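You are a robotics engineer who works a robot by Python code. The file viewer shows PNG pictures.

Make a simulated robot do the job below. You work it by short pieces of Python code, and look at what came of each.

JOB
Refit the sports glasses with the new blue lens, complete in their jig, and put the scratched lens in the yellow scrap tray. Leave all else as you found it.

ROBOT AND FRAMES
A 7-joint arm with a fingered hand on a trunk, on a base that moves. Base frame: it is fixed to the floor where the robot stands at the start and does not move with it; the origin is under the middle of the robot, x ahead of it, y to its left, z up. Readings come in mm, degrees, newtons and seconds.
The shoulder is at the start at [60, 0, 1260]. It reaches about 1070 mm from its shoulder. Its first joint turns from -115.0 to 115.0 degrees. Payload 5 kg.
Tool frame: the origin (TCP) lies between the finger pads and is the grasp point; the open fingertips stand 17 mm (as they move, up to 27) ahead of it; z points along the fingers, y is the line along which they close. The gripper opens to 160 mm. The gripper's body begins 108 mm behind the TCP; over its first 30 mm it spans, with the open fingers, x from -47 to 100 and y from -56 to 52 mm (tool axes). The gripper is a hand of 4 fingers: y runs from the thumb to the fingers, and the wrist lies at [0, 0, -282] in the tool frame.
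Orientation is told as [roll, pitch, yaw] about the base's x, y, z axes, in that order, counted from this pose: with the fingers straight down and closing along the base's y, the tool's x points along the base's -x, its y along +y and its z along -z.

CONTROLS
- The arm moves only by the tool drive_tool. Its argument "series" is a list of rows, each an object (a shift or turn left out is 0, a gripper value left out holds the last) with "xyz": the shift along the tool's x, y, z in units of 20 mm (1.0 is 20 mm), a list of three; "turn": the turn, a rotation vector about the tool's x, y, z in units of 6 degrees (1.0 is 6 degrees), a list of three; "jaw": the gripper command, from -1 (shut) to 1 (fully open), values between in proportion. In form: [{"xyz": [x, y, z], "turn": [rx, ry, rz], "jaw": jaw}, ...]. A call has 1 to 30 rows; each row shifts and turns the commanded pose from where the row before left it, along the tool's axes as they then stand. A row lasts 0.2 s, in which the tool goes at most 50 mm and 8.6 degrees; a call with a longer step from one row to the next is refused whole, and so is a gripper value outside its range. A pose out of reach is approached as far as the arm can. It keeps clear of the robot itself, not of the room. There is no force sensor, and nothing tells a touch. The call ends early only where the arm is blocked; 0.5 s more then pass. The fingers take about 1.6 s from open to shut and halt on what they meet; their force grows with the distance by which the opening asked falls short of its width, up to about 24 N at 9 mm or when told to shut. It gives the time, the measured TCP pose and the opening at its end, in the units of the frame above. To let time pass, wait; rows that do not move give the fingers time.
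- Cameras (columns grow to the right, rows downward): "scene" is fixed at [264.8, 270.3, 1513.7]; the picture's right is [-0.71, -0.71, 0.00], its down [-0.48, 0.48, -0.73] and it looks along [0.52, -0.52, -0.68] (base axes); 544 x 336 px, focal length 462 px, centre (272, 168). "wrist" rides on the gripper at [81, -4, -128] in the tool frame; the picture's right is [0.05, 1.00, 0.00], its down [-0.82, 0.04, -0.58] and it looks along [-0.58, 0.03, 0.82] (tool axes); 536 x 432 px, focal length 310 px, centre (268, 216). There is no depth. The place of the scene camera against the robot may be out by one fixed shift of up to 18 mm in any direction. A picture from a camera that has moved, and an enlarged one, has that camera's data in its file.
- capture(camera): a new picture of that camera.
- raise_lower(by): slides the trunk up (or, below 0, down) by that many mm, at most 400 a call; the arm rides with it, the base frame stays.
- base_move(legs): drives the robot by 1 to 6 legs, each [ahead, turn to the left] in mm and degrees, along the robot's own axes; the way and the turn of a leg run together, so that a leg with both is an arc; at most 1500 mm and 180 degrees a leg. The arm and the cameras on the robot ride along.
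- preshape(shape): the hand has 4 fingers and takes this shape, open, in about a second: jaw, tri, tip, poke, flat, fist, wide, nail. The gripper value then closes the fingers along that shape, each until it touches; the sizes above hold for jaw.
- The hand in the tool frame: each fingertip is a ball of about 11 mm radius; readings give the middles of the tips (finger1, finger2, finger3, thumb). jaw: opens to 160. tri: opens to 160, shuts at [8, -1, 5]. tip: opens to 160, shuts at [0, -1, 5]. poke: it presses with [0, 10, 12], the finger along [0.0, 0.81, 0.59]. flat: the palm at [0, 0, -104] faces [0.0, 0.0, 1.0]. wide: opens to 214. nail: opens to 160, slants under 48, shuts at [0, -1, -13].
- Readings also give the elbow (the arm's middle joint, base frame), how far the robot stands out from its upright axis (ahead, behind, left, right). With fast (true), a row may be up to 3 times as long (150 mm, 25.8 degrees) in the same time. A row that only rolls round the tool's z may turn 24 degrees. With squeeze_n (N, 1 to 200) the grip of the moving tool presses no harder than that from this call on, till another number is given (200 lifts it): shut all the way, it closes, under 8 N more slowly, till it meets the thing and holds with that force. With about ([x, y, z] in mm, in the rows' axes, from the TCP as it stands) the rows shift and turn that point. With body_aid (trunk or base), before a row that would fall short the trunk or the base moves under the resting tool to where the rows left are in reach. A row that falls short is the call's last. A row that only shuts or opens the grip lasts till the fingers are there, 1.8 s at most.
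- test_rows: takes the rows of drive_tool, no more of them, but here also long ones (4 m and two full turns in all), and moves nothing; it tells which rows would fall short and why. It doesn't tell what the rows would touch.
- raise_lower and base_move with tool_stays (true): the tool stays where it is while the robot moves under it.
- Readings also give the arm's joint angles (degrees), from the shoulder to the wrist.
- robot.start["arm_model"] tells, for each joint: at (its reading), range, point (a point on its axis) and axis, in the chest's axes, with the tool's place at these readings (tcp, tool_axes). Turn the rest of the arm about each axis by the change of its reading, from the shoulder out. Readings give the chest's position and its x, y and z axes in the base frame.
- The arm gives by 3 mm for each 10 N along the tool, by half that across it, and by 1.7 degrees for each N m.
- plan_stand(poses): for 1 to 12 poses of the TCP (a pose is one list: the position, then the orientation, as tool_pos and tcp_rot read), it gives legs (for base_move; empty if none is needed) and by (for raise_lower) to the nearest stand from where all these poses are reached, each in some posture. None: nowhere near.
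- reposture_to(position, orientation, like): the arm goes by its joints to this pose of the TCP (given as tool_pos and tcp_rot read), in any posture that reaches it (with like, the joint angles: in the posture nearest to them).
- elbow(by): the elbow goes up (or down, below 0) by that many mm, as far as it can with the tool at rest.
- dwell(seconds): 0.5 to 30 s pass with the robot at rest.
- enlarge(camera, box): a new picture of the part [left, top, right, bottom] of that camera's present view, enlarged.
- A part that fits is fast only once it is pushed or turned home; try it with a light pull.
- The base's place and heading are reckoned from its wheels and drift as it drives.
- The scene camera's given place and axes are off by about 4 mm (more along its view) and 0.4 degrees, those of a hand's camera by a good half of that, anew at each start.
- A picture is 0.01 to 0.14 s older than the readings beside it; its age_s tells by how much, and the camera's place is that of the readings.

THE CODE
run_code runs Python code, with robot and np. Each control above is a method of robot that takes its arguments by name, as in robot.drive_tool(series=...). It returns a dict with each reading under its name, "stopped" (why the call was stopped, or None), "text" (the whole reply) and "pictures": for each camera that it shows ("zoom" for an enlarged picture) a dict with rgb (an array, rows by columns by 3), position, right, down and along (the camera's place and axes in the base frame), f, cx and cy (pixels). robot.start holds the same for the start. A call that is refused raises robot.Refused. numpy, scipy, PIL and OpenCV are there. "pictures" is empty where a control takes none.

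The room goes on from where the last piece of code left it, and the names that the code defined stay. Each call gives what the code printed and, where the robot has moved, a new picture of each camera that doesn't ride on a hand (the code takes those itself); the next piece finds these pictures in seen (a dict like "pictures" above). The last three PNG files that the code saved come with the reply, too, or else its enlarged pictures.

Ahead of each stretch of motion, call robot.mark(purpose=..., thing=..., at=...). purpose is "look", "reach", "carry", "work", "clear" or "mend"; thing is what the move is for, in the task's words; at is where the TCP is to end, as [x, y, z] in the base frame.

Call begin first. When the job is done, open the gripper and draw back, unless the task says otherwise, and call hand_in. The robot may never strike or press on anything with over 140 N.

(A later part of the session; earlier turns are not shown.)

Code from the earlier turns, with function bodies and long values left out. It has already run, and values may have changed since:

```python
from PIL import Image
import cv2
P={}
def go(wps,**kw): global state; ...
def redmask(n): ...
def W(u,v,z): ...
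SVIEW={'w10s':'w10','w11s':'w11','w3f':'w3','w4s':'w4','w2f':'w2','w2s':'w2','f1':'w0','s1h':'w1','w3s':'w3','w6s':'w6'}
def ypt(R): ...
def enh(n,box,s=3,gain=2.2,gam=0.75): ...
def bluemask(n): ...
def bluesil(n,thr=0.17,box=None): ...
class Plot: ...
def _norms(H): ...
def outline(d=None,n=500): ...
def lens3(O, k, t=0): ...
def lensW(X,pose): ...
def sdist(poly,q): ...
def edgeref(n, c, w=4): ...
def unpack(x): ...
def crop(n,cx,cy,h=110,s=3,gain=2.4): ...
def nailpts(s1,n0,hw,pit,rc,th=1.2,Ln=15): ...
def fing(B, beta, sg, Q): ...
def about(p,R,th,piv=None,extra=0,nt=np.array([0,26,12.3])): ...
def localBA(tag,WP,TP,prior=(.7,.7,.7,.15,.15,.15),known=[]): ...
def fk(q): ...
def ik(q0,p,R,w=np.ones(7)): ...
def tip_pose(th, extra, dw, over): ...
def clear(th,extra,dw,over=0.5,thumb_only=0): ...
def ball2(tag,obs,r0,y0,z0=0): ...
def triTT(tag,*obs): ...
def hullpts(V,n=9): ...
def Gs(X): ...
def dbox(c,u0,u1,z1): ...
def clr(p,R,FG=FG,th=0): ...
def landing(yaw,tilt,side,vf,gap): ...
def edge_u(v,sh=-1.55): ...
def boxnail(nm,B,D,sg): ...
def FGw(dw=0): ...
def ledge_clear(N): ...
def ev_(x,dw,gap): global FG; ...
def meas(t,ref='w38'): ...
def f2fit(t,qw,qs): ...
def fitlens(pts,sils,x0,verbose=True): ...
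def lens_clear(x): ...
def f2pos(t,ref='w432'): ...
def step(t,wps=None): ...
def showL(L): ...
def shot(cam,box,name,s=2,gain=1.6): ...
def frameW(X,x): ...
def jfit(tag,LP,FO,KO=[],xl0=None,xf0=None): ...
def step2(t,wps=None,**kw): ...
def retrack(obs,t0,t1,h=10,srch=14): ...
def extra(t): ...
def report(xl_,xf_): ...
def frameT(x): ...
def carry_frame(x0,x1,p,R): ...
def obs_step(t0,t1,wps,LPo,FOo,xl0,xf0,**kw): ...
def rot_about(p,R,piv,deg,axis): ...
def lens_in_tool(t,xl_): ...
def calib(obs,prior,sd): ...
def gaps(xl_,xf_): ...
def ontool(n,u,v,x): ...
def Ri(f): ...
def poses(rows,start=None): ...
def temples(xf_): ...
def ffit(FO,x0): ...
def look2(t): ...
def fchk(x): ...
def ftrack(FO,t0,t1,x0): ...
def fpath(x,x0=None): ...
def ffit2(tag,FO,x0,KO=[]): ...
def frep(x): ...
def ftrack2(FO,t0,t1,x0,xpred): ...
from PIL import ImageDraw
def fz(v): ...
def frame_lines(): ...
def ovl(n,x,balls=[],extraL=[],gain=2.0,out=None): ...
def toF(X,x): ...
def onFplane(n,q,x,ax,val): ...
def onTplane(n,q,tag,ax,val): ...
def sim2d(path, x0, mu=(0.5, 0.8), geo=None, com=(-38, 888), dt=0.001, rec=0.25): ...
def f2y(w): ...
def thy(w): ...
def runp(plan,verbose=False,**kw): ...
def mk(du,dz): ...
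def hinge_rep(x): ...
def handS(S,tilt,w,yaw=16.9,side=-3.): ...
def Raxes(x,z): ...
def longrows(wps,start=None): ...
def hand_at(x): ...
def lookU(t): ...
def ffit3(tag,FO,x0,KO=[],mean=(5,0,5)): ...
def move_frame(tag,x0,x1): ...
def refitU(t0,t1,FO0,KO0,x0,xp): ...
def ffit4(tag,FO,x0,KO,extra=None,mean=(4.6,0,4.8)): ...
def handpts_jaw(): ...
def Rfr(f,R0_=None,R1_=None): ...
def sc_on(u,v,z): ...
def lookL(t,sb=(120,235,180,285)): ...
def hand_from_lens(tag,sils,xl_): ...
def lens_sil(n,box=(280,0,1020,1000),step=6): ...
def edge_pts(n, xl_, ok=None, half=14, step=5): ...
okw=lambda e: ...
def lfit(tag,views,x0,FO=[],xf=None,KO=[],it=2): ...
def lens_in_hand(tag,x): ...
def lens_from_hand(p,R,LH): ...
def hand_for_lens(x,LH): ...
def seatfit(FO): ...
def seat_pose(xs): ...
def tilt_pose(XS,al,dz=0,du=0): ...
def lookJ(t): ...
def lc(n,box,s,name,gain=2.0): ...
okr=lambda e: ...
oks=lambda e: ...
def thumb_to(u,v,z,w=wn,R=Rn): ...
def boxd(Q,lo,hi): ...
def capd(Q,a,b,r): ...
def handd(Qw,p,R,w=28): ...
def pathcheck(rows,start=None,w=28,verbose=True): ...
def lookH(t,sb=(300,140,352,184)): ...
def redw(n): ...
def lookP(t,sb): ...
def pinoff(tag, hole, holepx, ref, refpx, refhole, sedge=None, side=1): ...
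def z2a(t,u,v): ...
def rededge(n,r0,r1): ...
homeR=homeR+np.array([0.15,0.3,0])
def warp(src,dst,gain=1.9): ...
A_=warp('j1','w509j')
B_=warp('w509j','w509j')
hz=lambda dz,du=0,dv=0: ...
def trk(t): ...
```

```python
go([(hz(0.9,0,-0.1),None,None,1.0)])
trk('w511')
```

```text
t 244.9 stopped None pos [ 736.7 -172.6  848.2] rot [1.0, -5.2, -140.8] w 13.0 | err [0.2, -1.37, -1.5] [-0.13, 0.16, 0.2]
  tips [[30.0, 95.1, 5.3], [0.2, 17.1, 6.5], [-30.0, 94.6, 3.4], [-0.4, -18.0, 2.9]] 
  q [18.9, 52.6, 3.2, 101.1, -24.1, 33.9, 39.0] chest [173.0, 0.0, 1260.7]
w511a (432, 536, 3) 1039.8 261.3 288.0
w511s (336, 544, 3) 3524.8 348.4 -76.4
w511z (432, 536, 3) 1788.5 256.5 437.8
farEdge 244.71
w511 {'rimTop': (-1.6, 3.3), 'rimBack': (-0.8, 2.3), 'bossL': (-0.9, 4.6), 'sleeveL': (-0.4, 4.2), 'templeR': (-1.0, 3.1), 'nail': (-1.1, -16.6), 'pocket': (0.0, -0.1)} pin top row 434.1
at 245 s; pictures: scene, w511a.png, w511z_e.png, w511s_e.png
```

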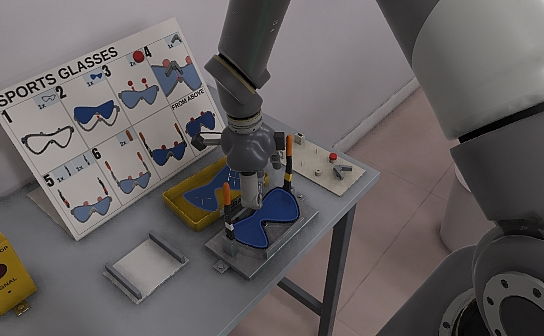

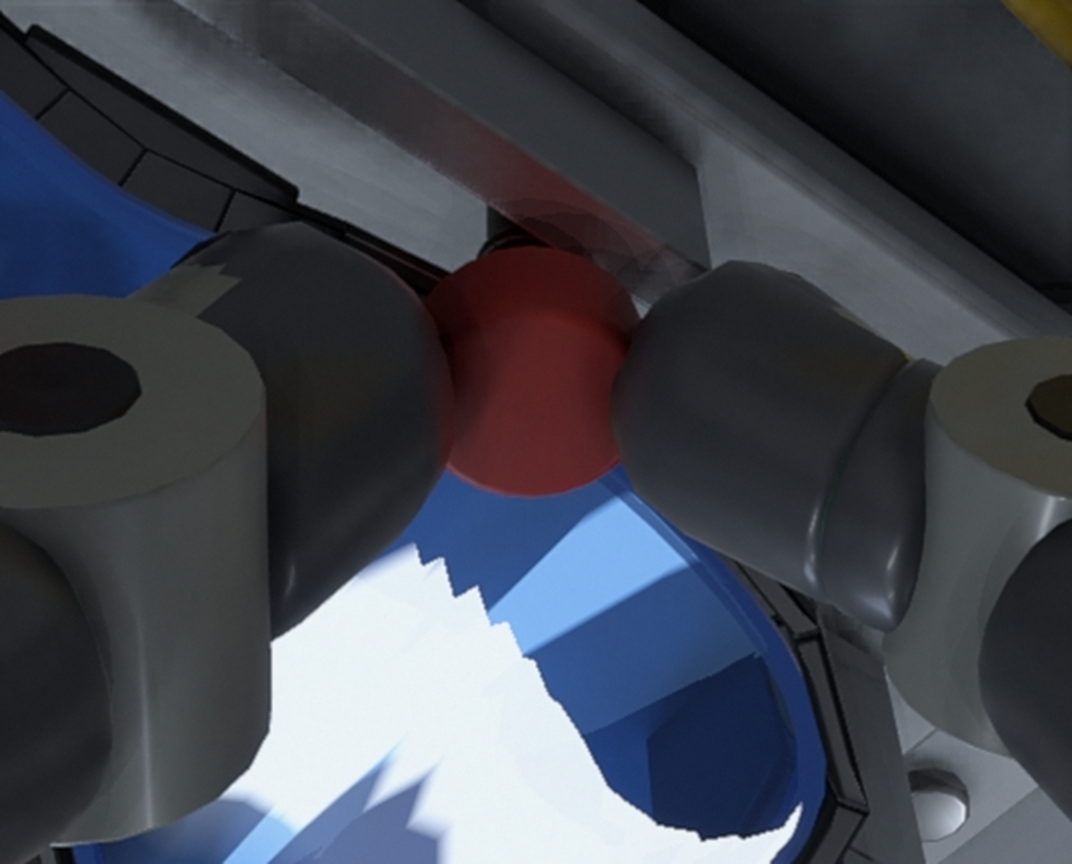

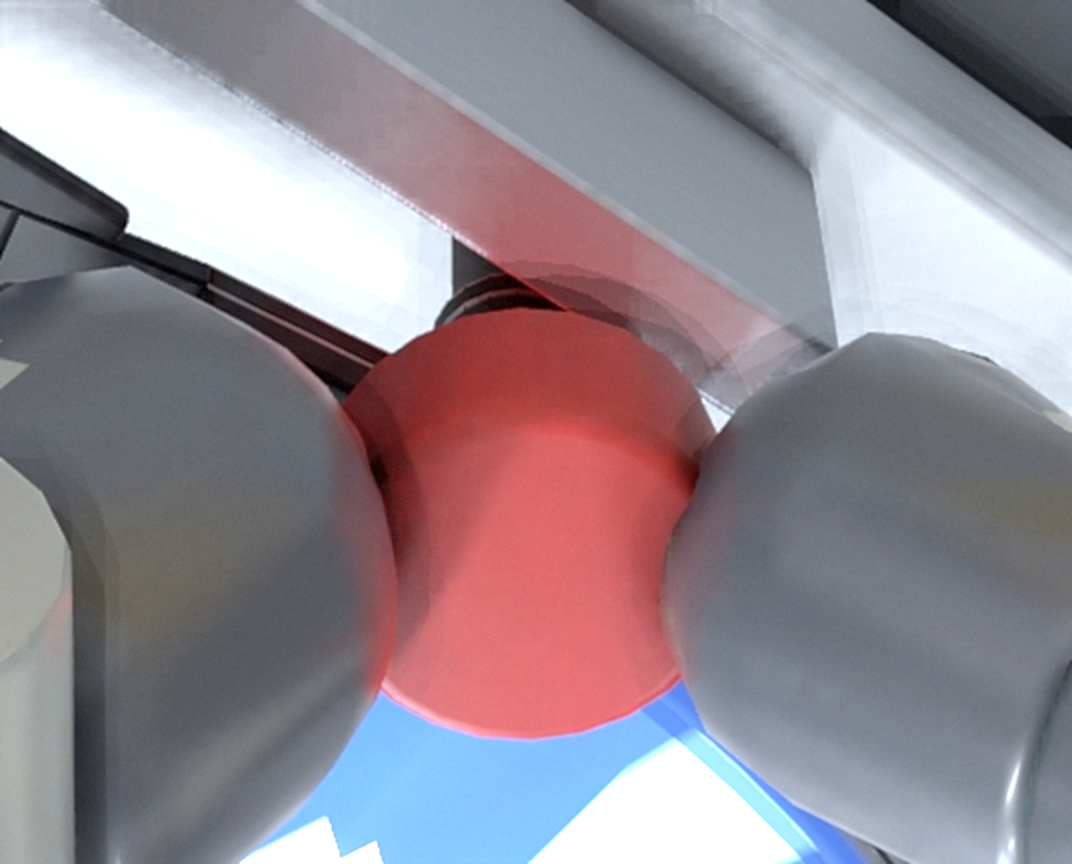

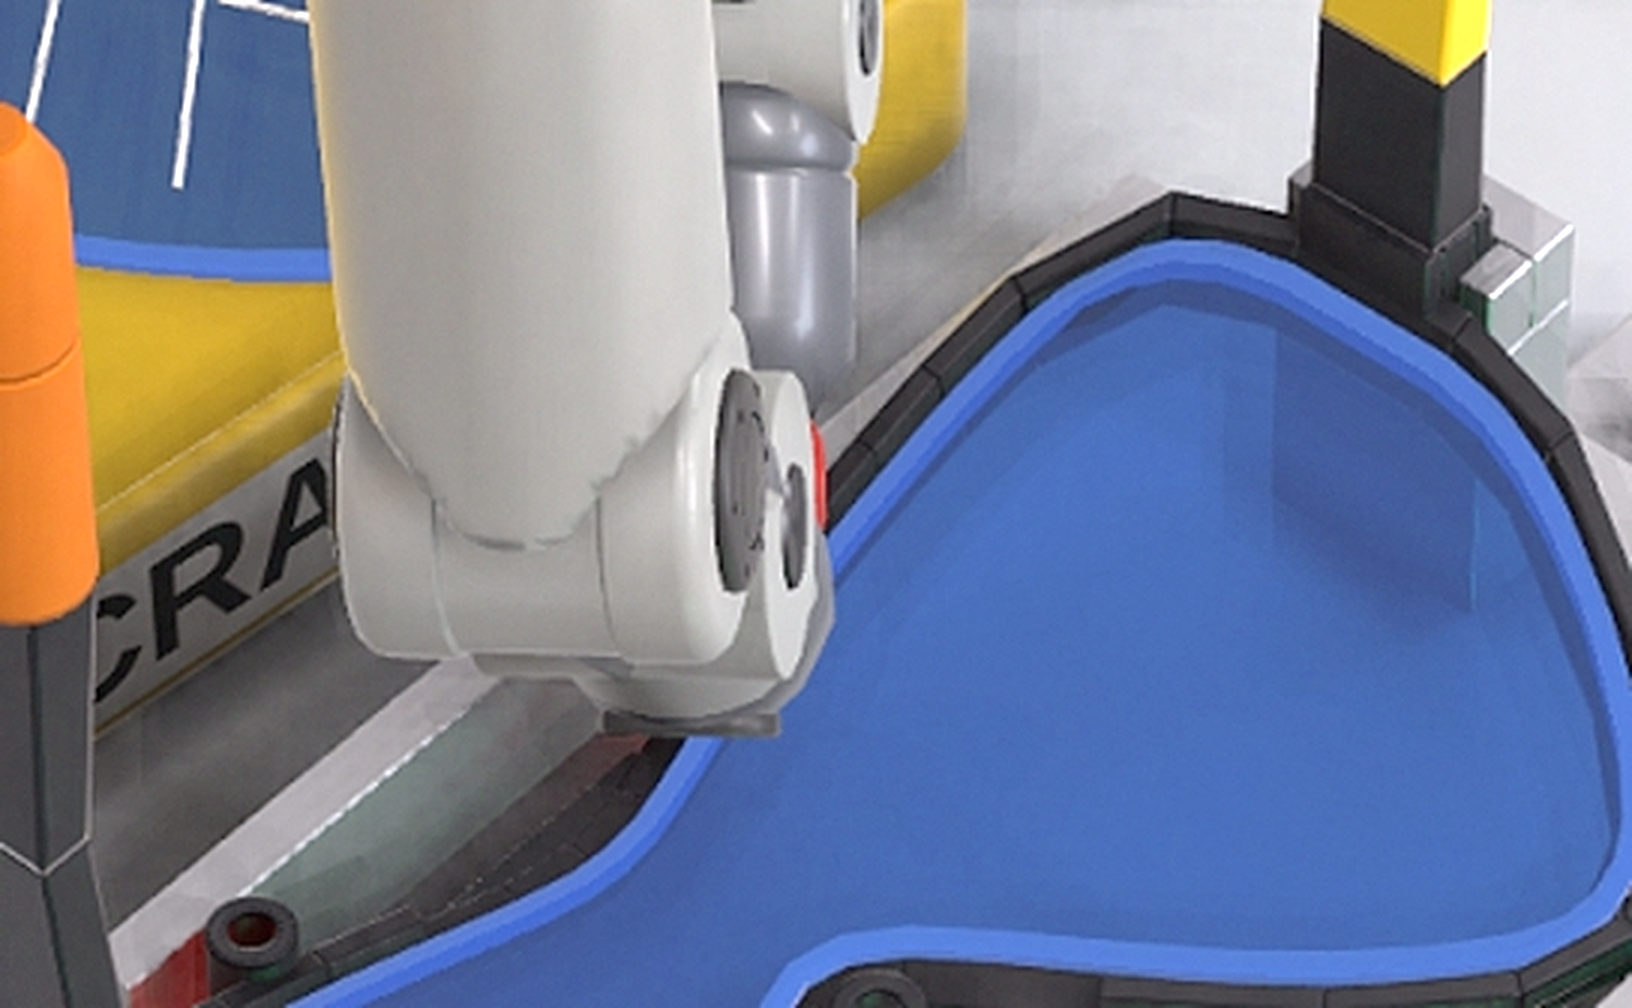

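```python
ks=list(P); print([(k,round(P[k]['f'])) for k in ks[:175]])
```

```text
[('wa', 1118), ('wb', 1110), ('sa', 969), ('j1', 1939), ('j2', 2068), ('l1', 1632), ('h1', 912), ('j3', 2770), ('wc', 2064), ('j4', 2770), ('f1', 2770), ('f2', 1108), ('wd', 1341), ('w1', 310), ('s1', 2770), ('w1a', 865), ('w1b', 958), ('s1h', 940), ('w2', 310), ('w2z', 894), ('w2s', 775), ('w2a', 1109), ('w2b', 1109), ('w2f', 2770), ('w2c', 1040), ('w0', 310), ('w3', 310), ('w3a', 925), ('w3s', 738), ('w3b', 832), ('w3c', 1490), ('w3d', 792), ('w3e', 979), ('w3f', 2770), ('w4', 310), ('w4a', 1040), ('w4s', 2770), ('w5', 310), ('w5a', 1040), ('w5s', 2770), ('w6', 310), ('w6a', 1040), ('w6s', 2770), ('w7', 310), ('w7a', 1040), ('w8', 310), ('w8a', 1040), ('w8s', 2770), ('jl', 2770), ('jr', 2770), ('jrw', 1664), ('jl2', 2770), ('ybox', 1337), ('board', 674), ('t1', 2770), ('t2', 2770), ('t3', 2770), ('t4', 2770), ('t5', 2770), ('t6', 2770), ('t7', 2770), ('t8', 2770), ('w9', 310), ('w9a', 1383), ('w9s', 3231), ('w10', 310), ('w10a', 1383), ('w10s', 2770), ('w10b', 1278), ('w11', 310), ('w11a', 1383), ('w11s', 2770), ('w11b', 1278), ('w12', 310), ('w12a', 1383), ('w12s', 2770), ('w12b', 1278), ('w13', 310), ('w13a', 1383), ('w13s', 3877), ('w14', 310), ('w14a', 1278), ('w14s', 3525), ('w15', 310), ('w15a', 1278), ('w15s', 2770), ('w16', 310), ('w16a', 1278), ('w16s', 1149), ('p0', 1383), ('s0', 2770), ('p1', 1383), ('p2', 1383), ('s2', 2770), ('p3', 1383), ('s3', 2770), ('w17', 310), ('w17a', 1838), ('w17s', 4562), ('p4', 1383), ('s4', 2770), ('s5', 2770), ('w18', 310), ('w18a', 1278), ('w18s', 2770), ('w19', 310), ('w19a', 1118), ('w19s', 2770), ('w20', 310), ('w20a', 1118), ('w20s', 2770), ('w21', 310), ('w21a', 1278), ('w21s', 2770), ('w22', 310), ('w22a', 1278), ('w22s', 2770), ('w23', 310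), ('w23a', 1278), ('w23s', 2770), ('w24', 310), ('w24a', 1040), ('w25', 310), ('w25a', 1040), ('w26', 310), ('w26a', 1040), ('w27', 310), ('w27a', 1040), ('w28', 310), ('w28a', 1040), ('w28s', 3102), ('w29', 310), ('w29a', 1040), ('w29s', 3102), ('tmp', 1040), ('w30', 310), ('w30a', 1040), ('w30s', 3102), ('k1', 4185), ('k2', 7385), ('k3', 1632), ('k4', 3446), ('k5', 4185), ('k6', 1988), ('w31', 310), ('w31a', 1187), ('w31s', 2770), ('w31b', 1838), ('w31t', 4829), ('w32', 310), ('w32a', 1383), ('w32s', 2770), ('w33', 310), ('w33a', 1383), ('w33s', 2770), ('w33b', 1219), ('w33c', 1278), ('w33t', 5003), ('w34', 310), ('w34a', 1040), ('w34s', 2770), ('w35', 310), ('w35a', 1040), ('w35s', 2770), ('w36', 310), ('w36a', 1040), ('w36s', 2770), ('w37', 310), ('w37a', 1040), ('w37s', 2770), ('w38', 310), ('w38a', 1040), ('w38s', 2770), ('w38b', 3329), ('w38t', 7385)]
at 245 s; pictures: none, as the robot has not moved
```

```python
def sheet(names,dst,box,name,cols=4,sc=1.0,gain=1.9):
    ims=[]
    for n in names:
        a=warp(n,dst,gain)[box[1]:box[3],box[0]:box[2]]; im=Image.fromarray(a).resize((int(a.shape[1]*sc),int(a.shape[0]*sc)),Image.BICUBIC); d=ImageDraw.Draw(im); d.text((5,5),n,fill=(255,255,0))
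        for y in range(0,im.size[1],60): d.line([(0,y),(12,y)],fill=(0,255,0))
        ims.append(np.array(im))
    while len(ims)%cols: ims.append(np.zeros_like(ims[0]))
    Image.fromarray(np.vstack([np.hstack(ims[i:i+cols]) for i in range(0,len(ims),cols)])).save(name+'.png')
sheet(['j3','w6s','w8s','t1','t2','t3','t4','t5','t6'],'w509j',(280,300,880,760),'sh1',cols=3,sc=0.88)
sheet(['w15s','s0','s2','s3','w17s','s4','s5','w18s','w19s'],'w509j',(400,60,1120,560),'sh2',cols=3,sc=0.74)
```

```text
at 245 s; pictures: sh1.png, sh2.png
```

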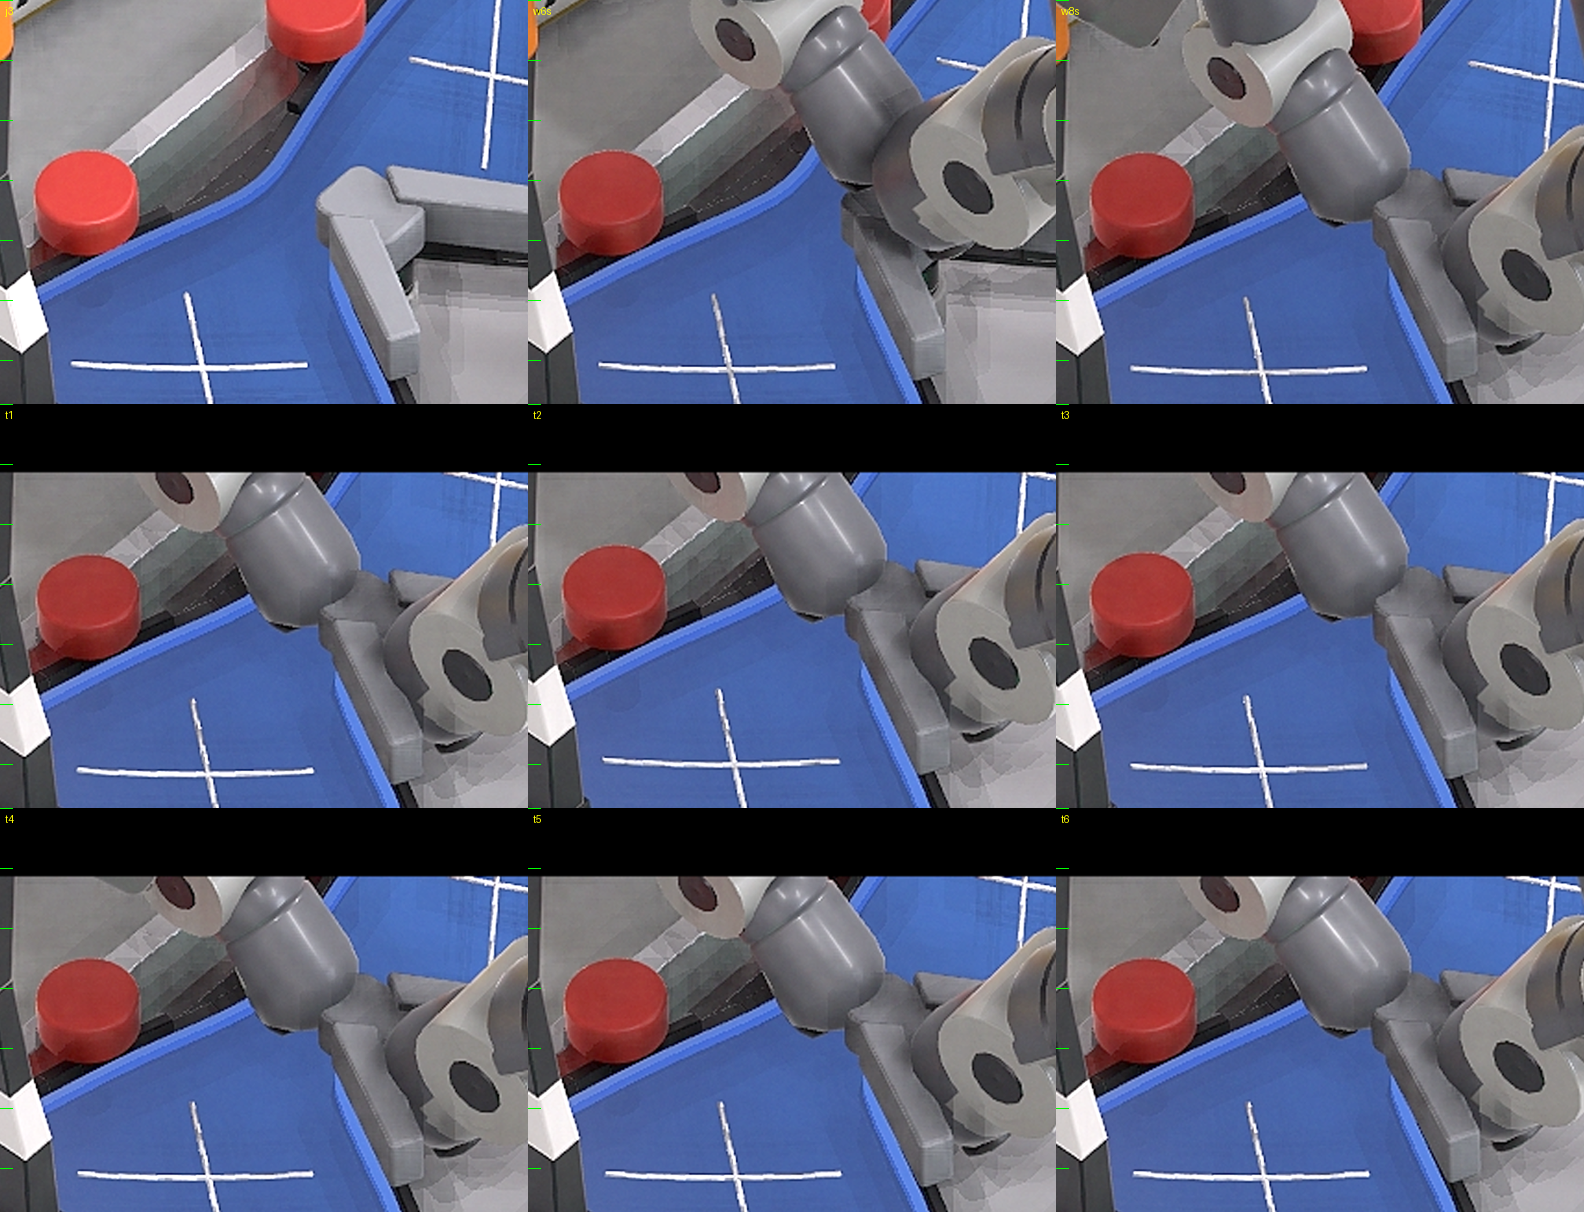

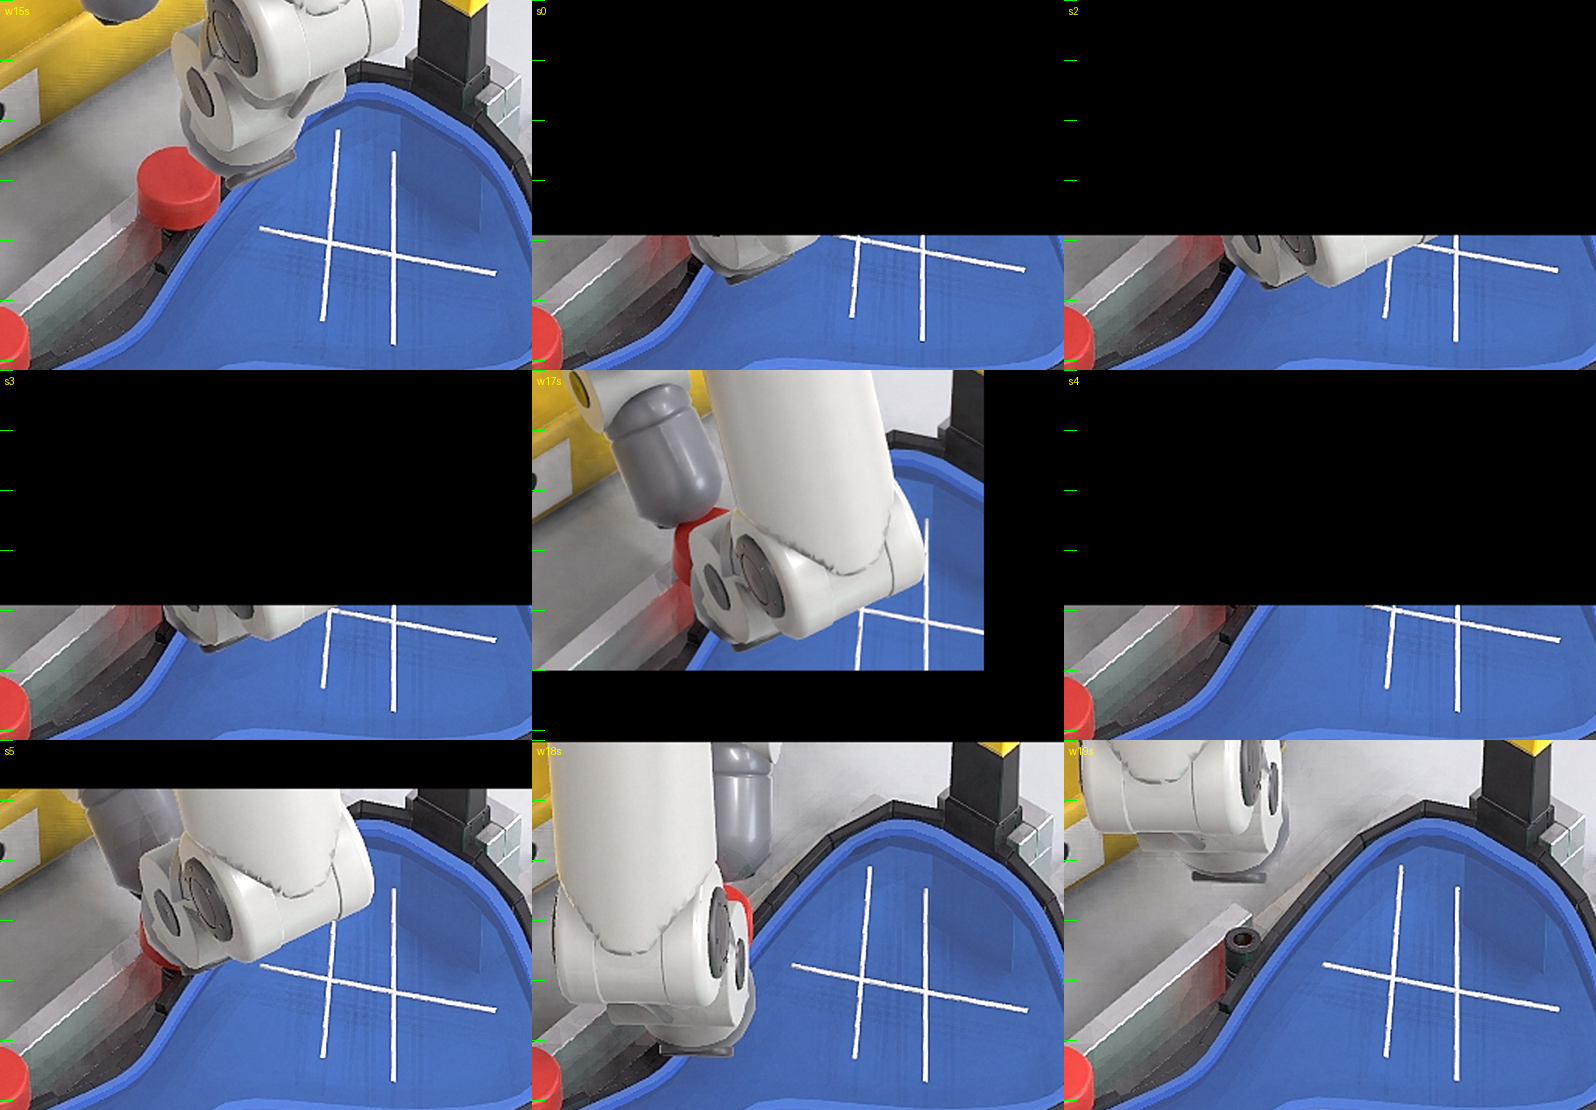

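```python
def sheet2(names,dst,box,name,cols=4,sc=1.0,rows=(),gain=1.9):
    ims=[]
    for n in names:
        a=warp(n,dst,gain)[box[1]:box[3],box[0]:box[2]]; im=Image.fromarray(a).resize((int(a.shape[1]*sc),int(a.shape[0]*sc)),Image.BICUBIC); d=ImageDraw.Draw(im); d.text((5,5),n,fill=(255,255,0))
        for y in rows: d.line([(0,(y-box[1])*sc),(im.size[0],(y-box[1])*sc)],fill=(0,255,0))
        ims.append(np.array(im))
    while len(ims)%cols: ims.append(np.zeros_like(ims[0]))
    Image.fromarray(np.vstack([np.hstack(ims[i:i+cols]) for i in range(0,len(ims),cols)])).save(name+'.png')
sheet2(['j3','w15s','s5','w18s','w508s','w510s'],'w508s',(590,350,950,690),'sh3',cols=3,sc=1.48,rows=(400,605))
ims=[np.array(Image.fromarray(np.clip((P[n]['rgb']/255*1.7)**0.8*255,0,255).astype(np.uint8))) for n in ('p0','p1','p2','p3','p4','w24a','w25a','w26a','w27a')]
Image.fromarray(np.vstack([np.hstack(ims[i:i+3]) for i in (0,3,6)])).save('sh4.png')
```

```text
at 245 s; pictures: sh3.png, sh4.png
```

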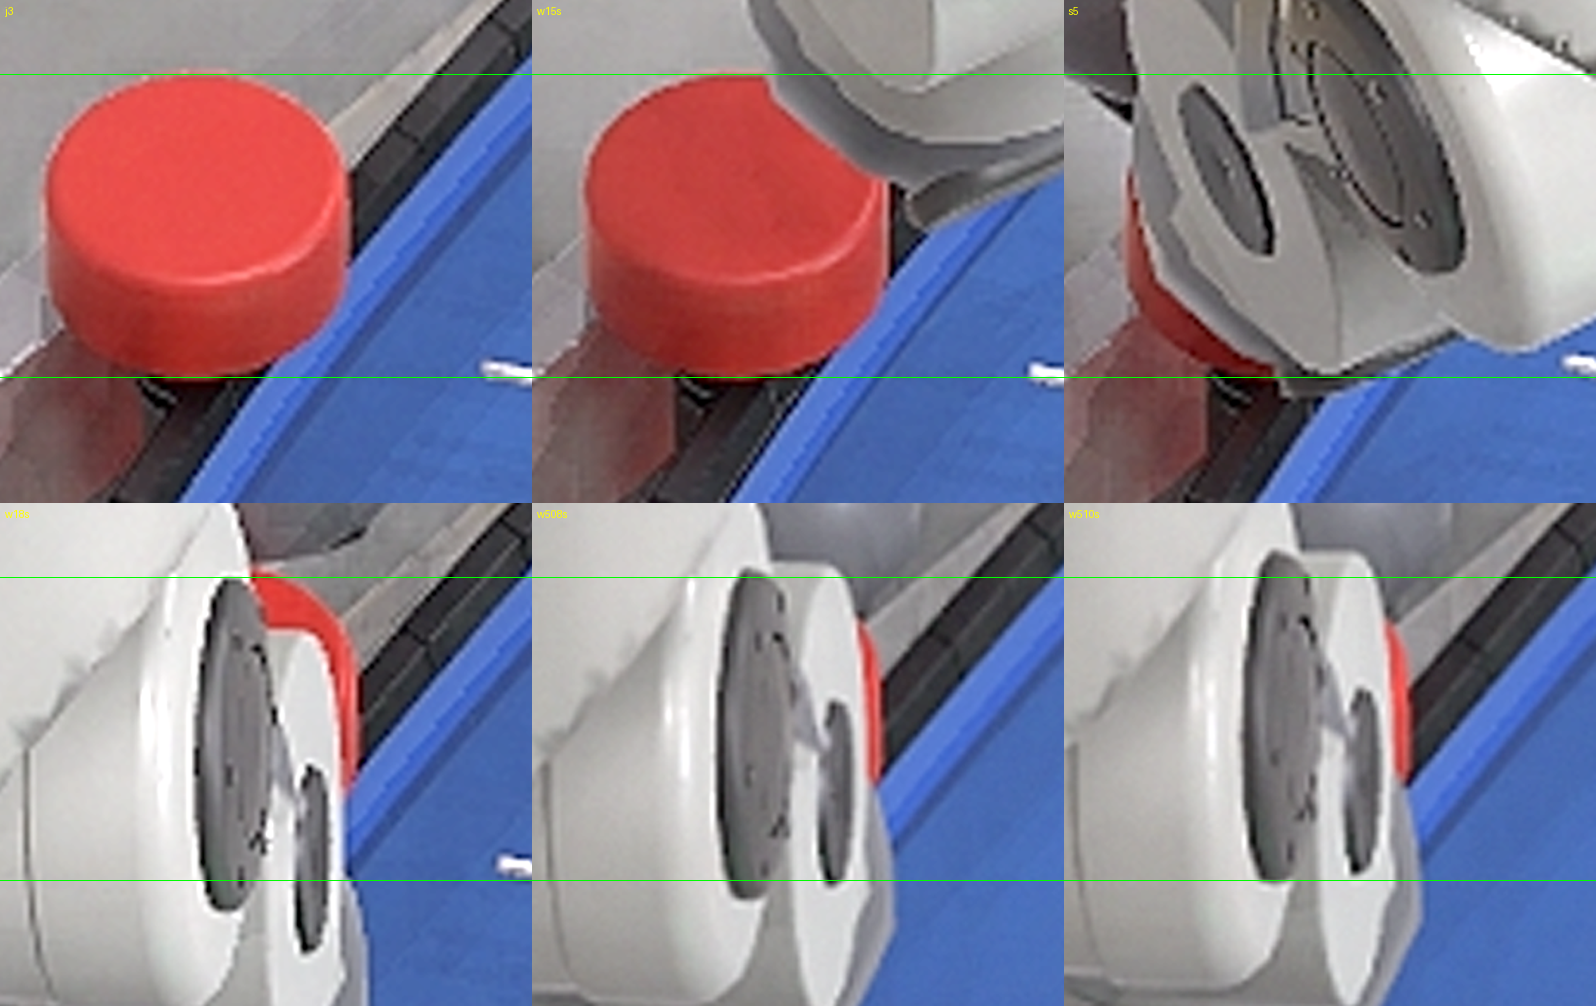

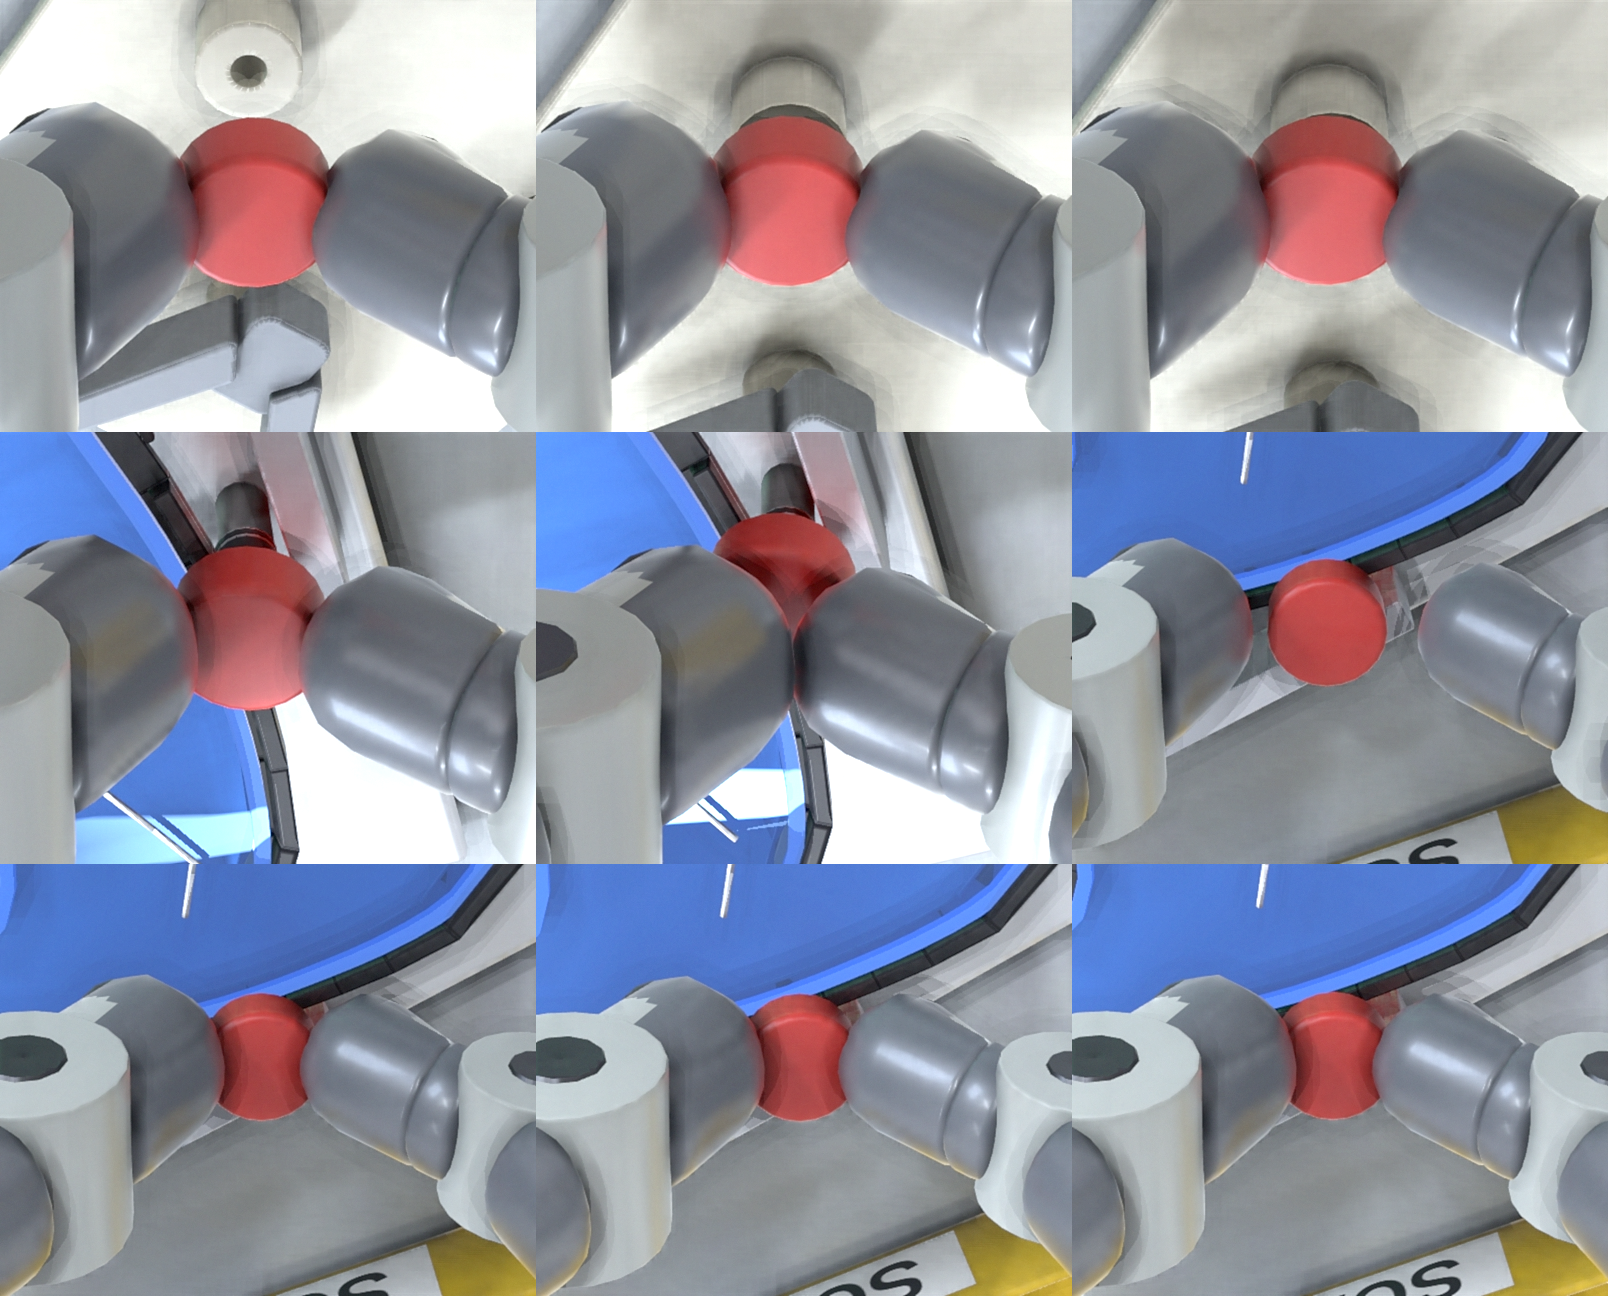

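```python
robot.mark(purpose='work',thing='red pin',at=[float(a) for a in hz(0)])
go([(hz(10),None,None,4.6),(hz(32),None,None,11),(hz(32),None,None,11),(hz(12,0,-0.1),None,None,7),(hz(9.5,0,-0.1),None,None,3)])
trk('w512')
```

```text
t 247.1 stopped None pos [ 736.4 -171.7  857.2] rot [1.0, -5.3, -140.9] w 13.0 | err [-0.1, -0.47, -1.1] [-0.19, 0.23, 0.1]
  tips [[30.0, 95.1, 5.3], [0.2, 17.1, 6.5], [-30.0, 94.6, 3.4], [-0.4, -18.0, 2.9]] 
  q [18.8, 51.6, 3.1, 101.6, -23.7, 34.6, 38.3] chest [173.1, -0.1, 1260.8]
w512a (432, 536, 3) 1039.8 261.3 288.0
w512s (336, 544, 3) 3524.8 348.4 -76.4
w512z (432, 536, 3) 1788.5 256.5 437.8
farEdge 244.21
w512 {'rimTop': (-1.1, 4.1), 'rimBack': (-0.4, 3.1), 'bossL': (-0.8, 5.1), 'sleeveL': (-0.6, 4.6), 'templeR': (-0.7, 4.0), 'nail': (14.8, 8.6), 'pocket': (0.0, -0.0)} pin top row 375.1
at 247 s; pictures: scene, w512a.png, w512z_e.png, w512s_e.png
```

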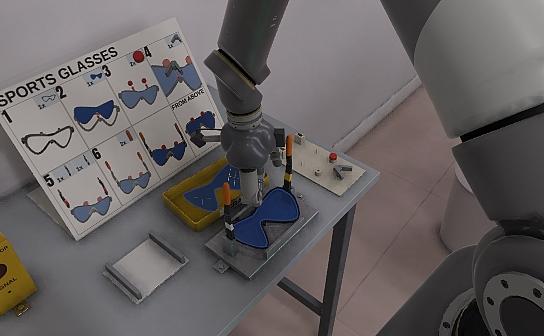

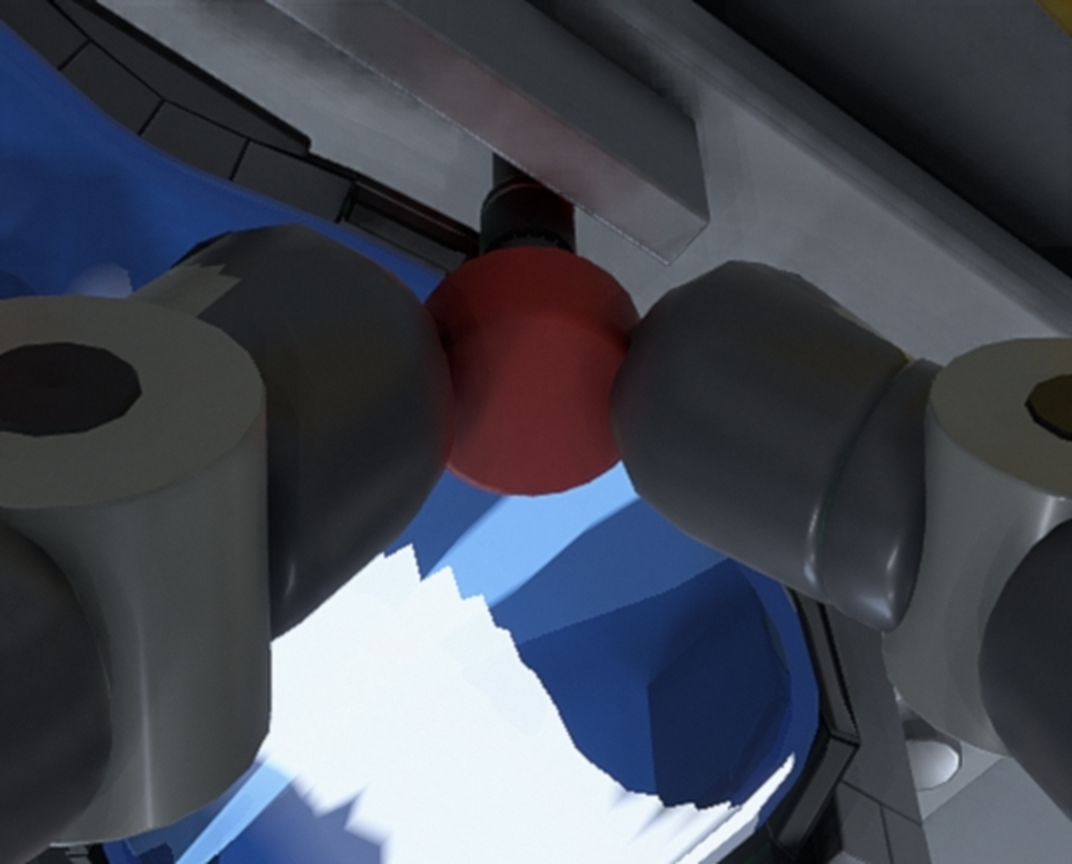

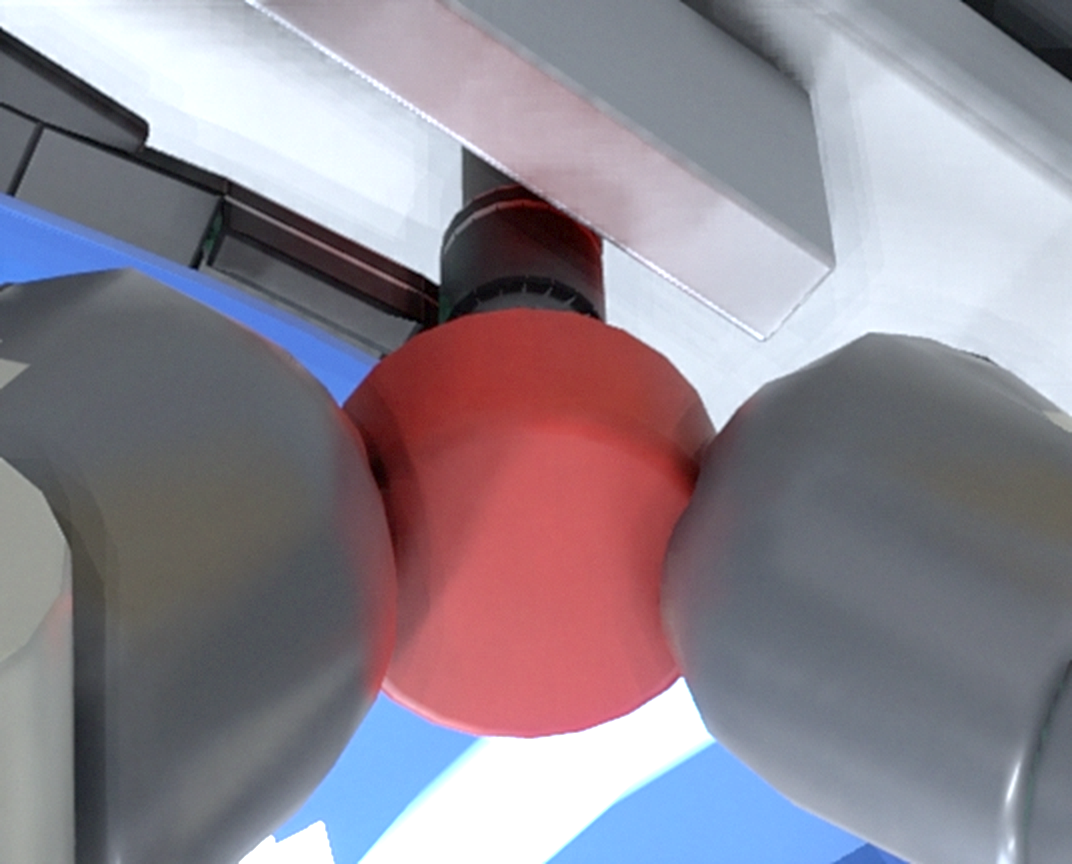

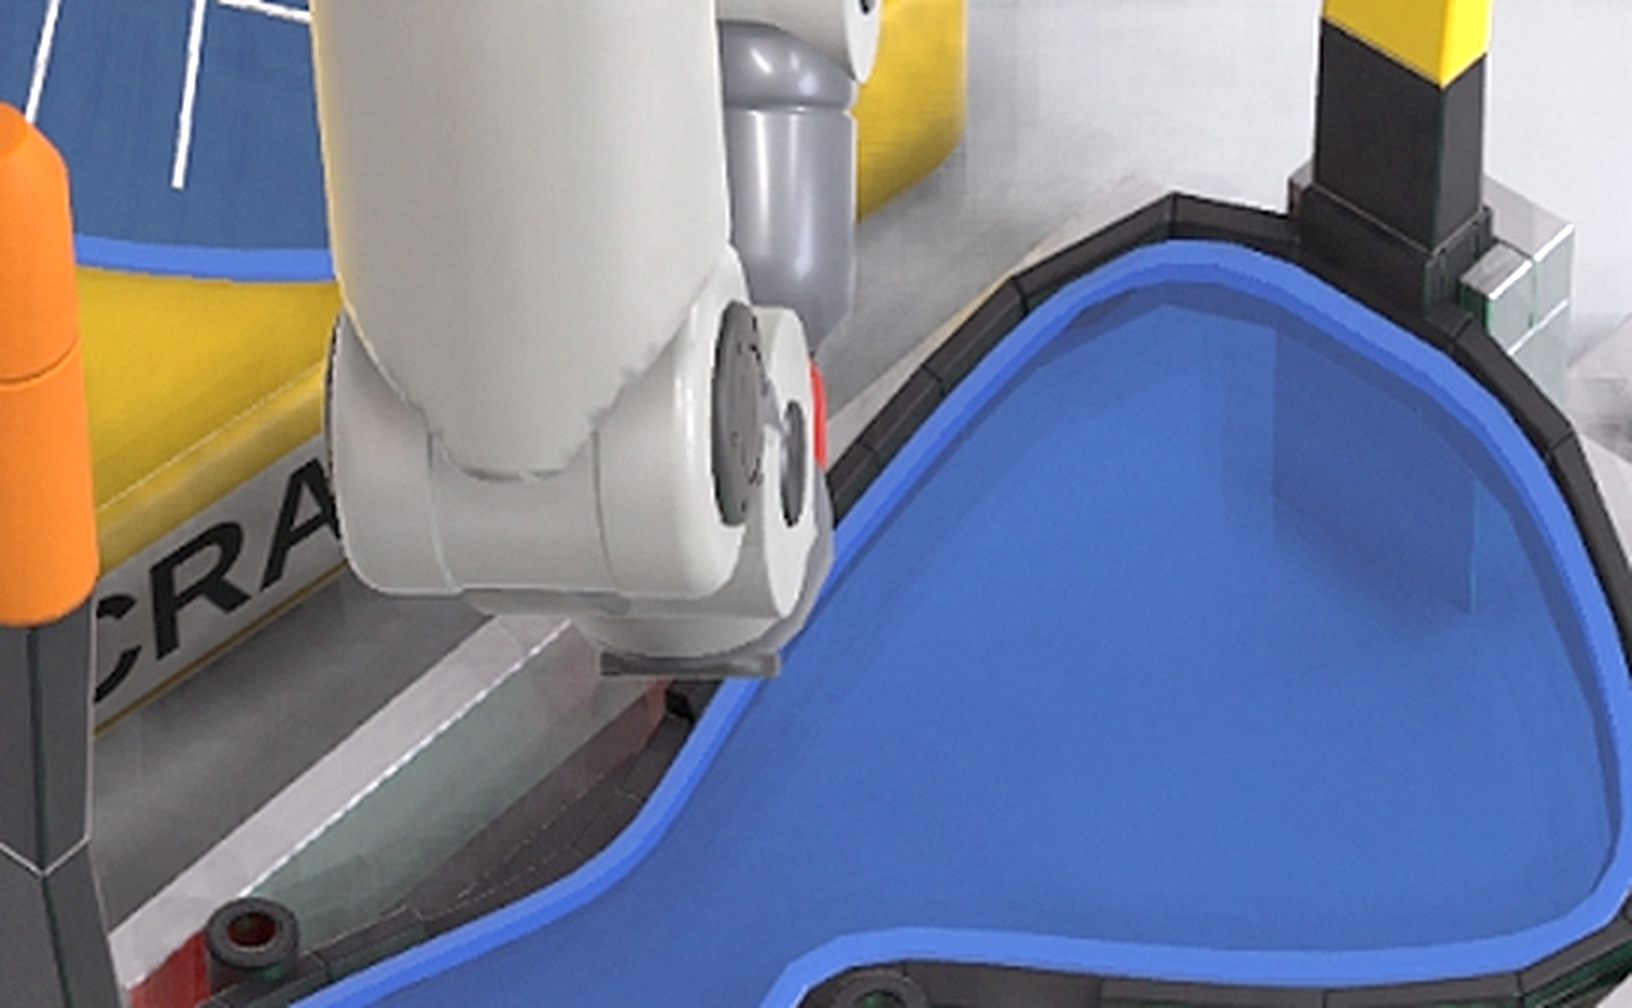

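```python
pe=hz(-10,-0.2,0.3)
go([(hz(1,0,-0.1),None,None,2.2),(pe,None,None,1.6),(pe,None,None,1),(pe,None,None,1),(pe,None,None,1)],squeeze_n=22)
trk('w513')
Image.open('w513s_e.png').save('k_press.png'); Image.open('w513z_e.png').save('k_pressz.png')
go([(hz(-1,0,-0.1),None,None,2.3),(hz(1.0,0,-0.1),None,None,1.0)],squeeze_n=12)
trk('w514')
for n in ('k_pressz.png','k_press.png','w514s_e.png'): Image.open(n).copy().save(n)
```

```text
t 250.0 stopped None pos [ 736.4 -172.8  845.3] rot [1.5, -5.0, -140.9] w 13.7 | err [0.13, -1.95, 6.5] [-0.39, -0.31, 0.14]
  tips [[30.5, 94.1, 5.7], [-0.1, 15.8, 4.8], [-29.6, 94.6, 3.7], [0.2, -18.0, 4.6]] 
  q [18.4, 53.0, 2.6, 101.0, -23.4, 33.0, 39.1] chest [173.3, -0.5, 1259.6]
w513a (432, 536, 3) 1039.8 261.3 288.0
w513s (336, 544, 3) 3524.8 348.4 -76.4
w513z (432, 536, 3) 1788.5 256.5 437.8
farEdge 246.25
w513 {'rimTop': (1.4, -2.9), 'rimBack': (0.5, -1.9), 'bossL': (1.8, -3.4), 'sleeveL': (1.5, -4.7), 'templeR': (1.8, -2.9), 'nail': (2.9, -0.8), 'pocket': (0.0, -0.0)} pin top row 449.2
t 251.6 stopped None pos [ 735.8 -171.3  848.9] rot [1.0, -5.2, -141.0] w 12.4 | err [-0.7, -0.07, -0.9] [-0.13, 0.16, 0.0]
  tips [[30.5, 94.1, 5.7], [0.0, 16.3, 6.2], [-29.6, 94.6, 3.7], [0.2, -18.0, 4.6]] 
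  q [18.6, 52.6, 2.8, 101.2, -23.4, 33.9, 38.5] chest [173.9, -0.4, 1258.9]
w514a (432, 536, 3) 1039.8 261.3 288.0
w514s (336, 544, 3) 3524.8 348.4 -76.4
w514z (432, 536, 3) 1788.5 256.5 437.8
farEdge 242.02
w514 {'rimTop': (-1.9, -11.9), 'rimBack': (-2.4, -13.1), 'bossL': (-1.8, -6.7), 'sleeveL': (-2.7, 14.3), 'templeR': (1.3, -6.6), 'nail': (-0.8, -11.2), 'pocket': (0.0, 0.1)} pin top row 440.4
at 252 s; pictures: scene, k_pressz.png, k_press.png, w514s_e.png
```

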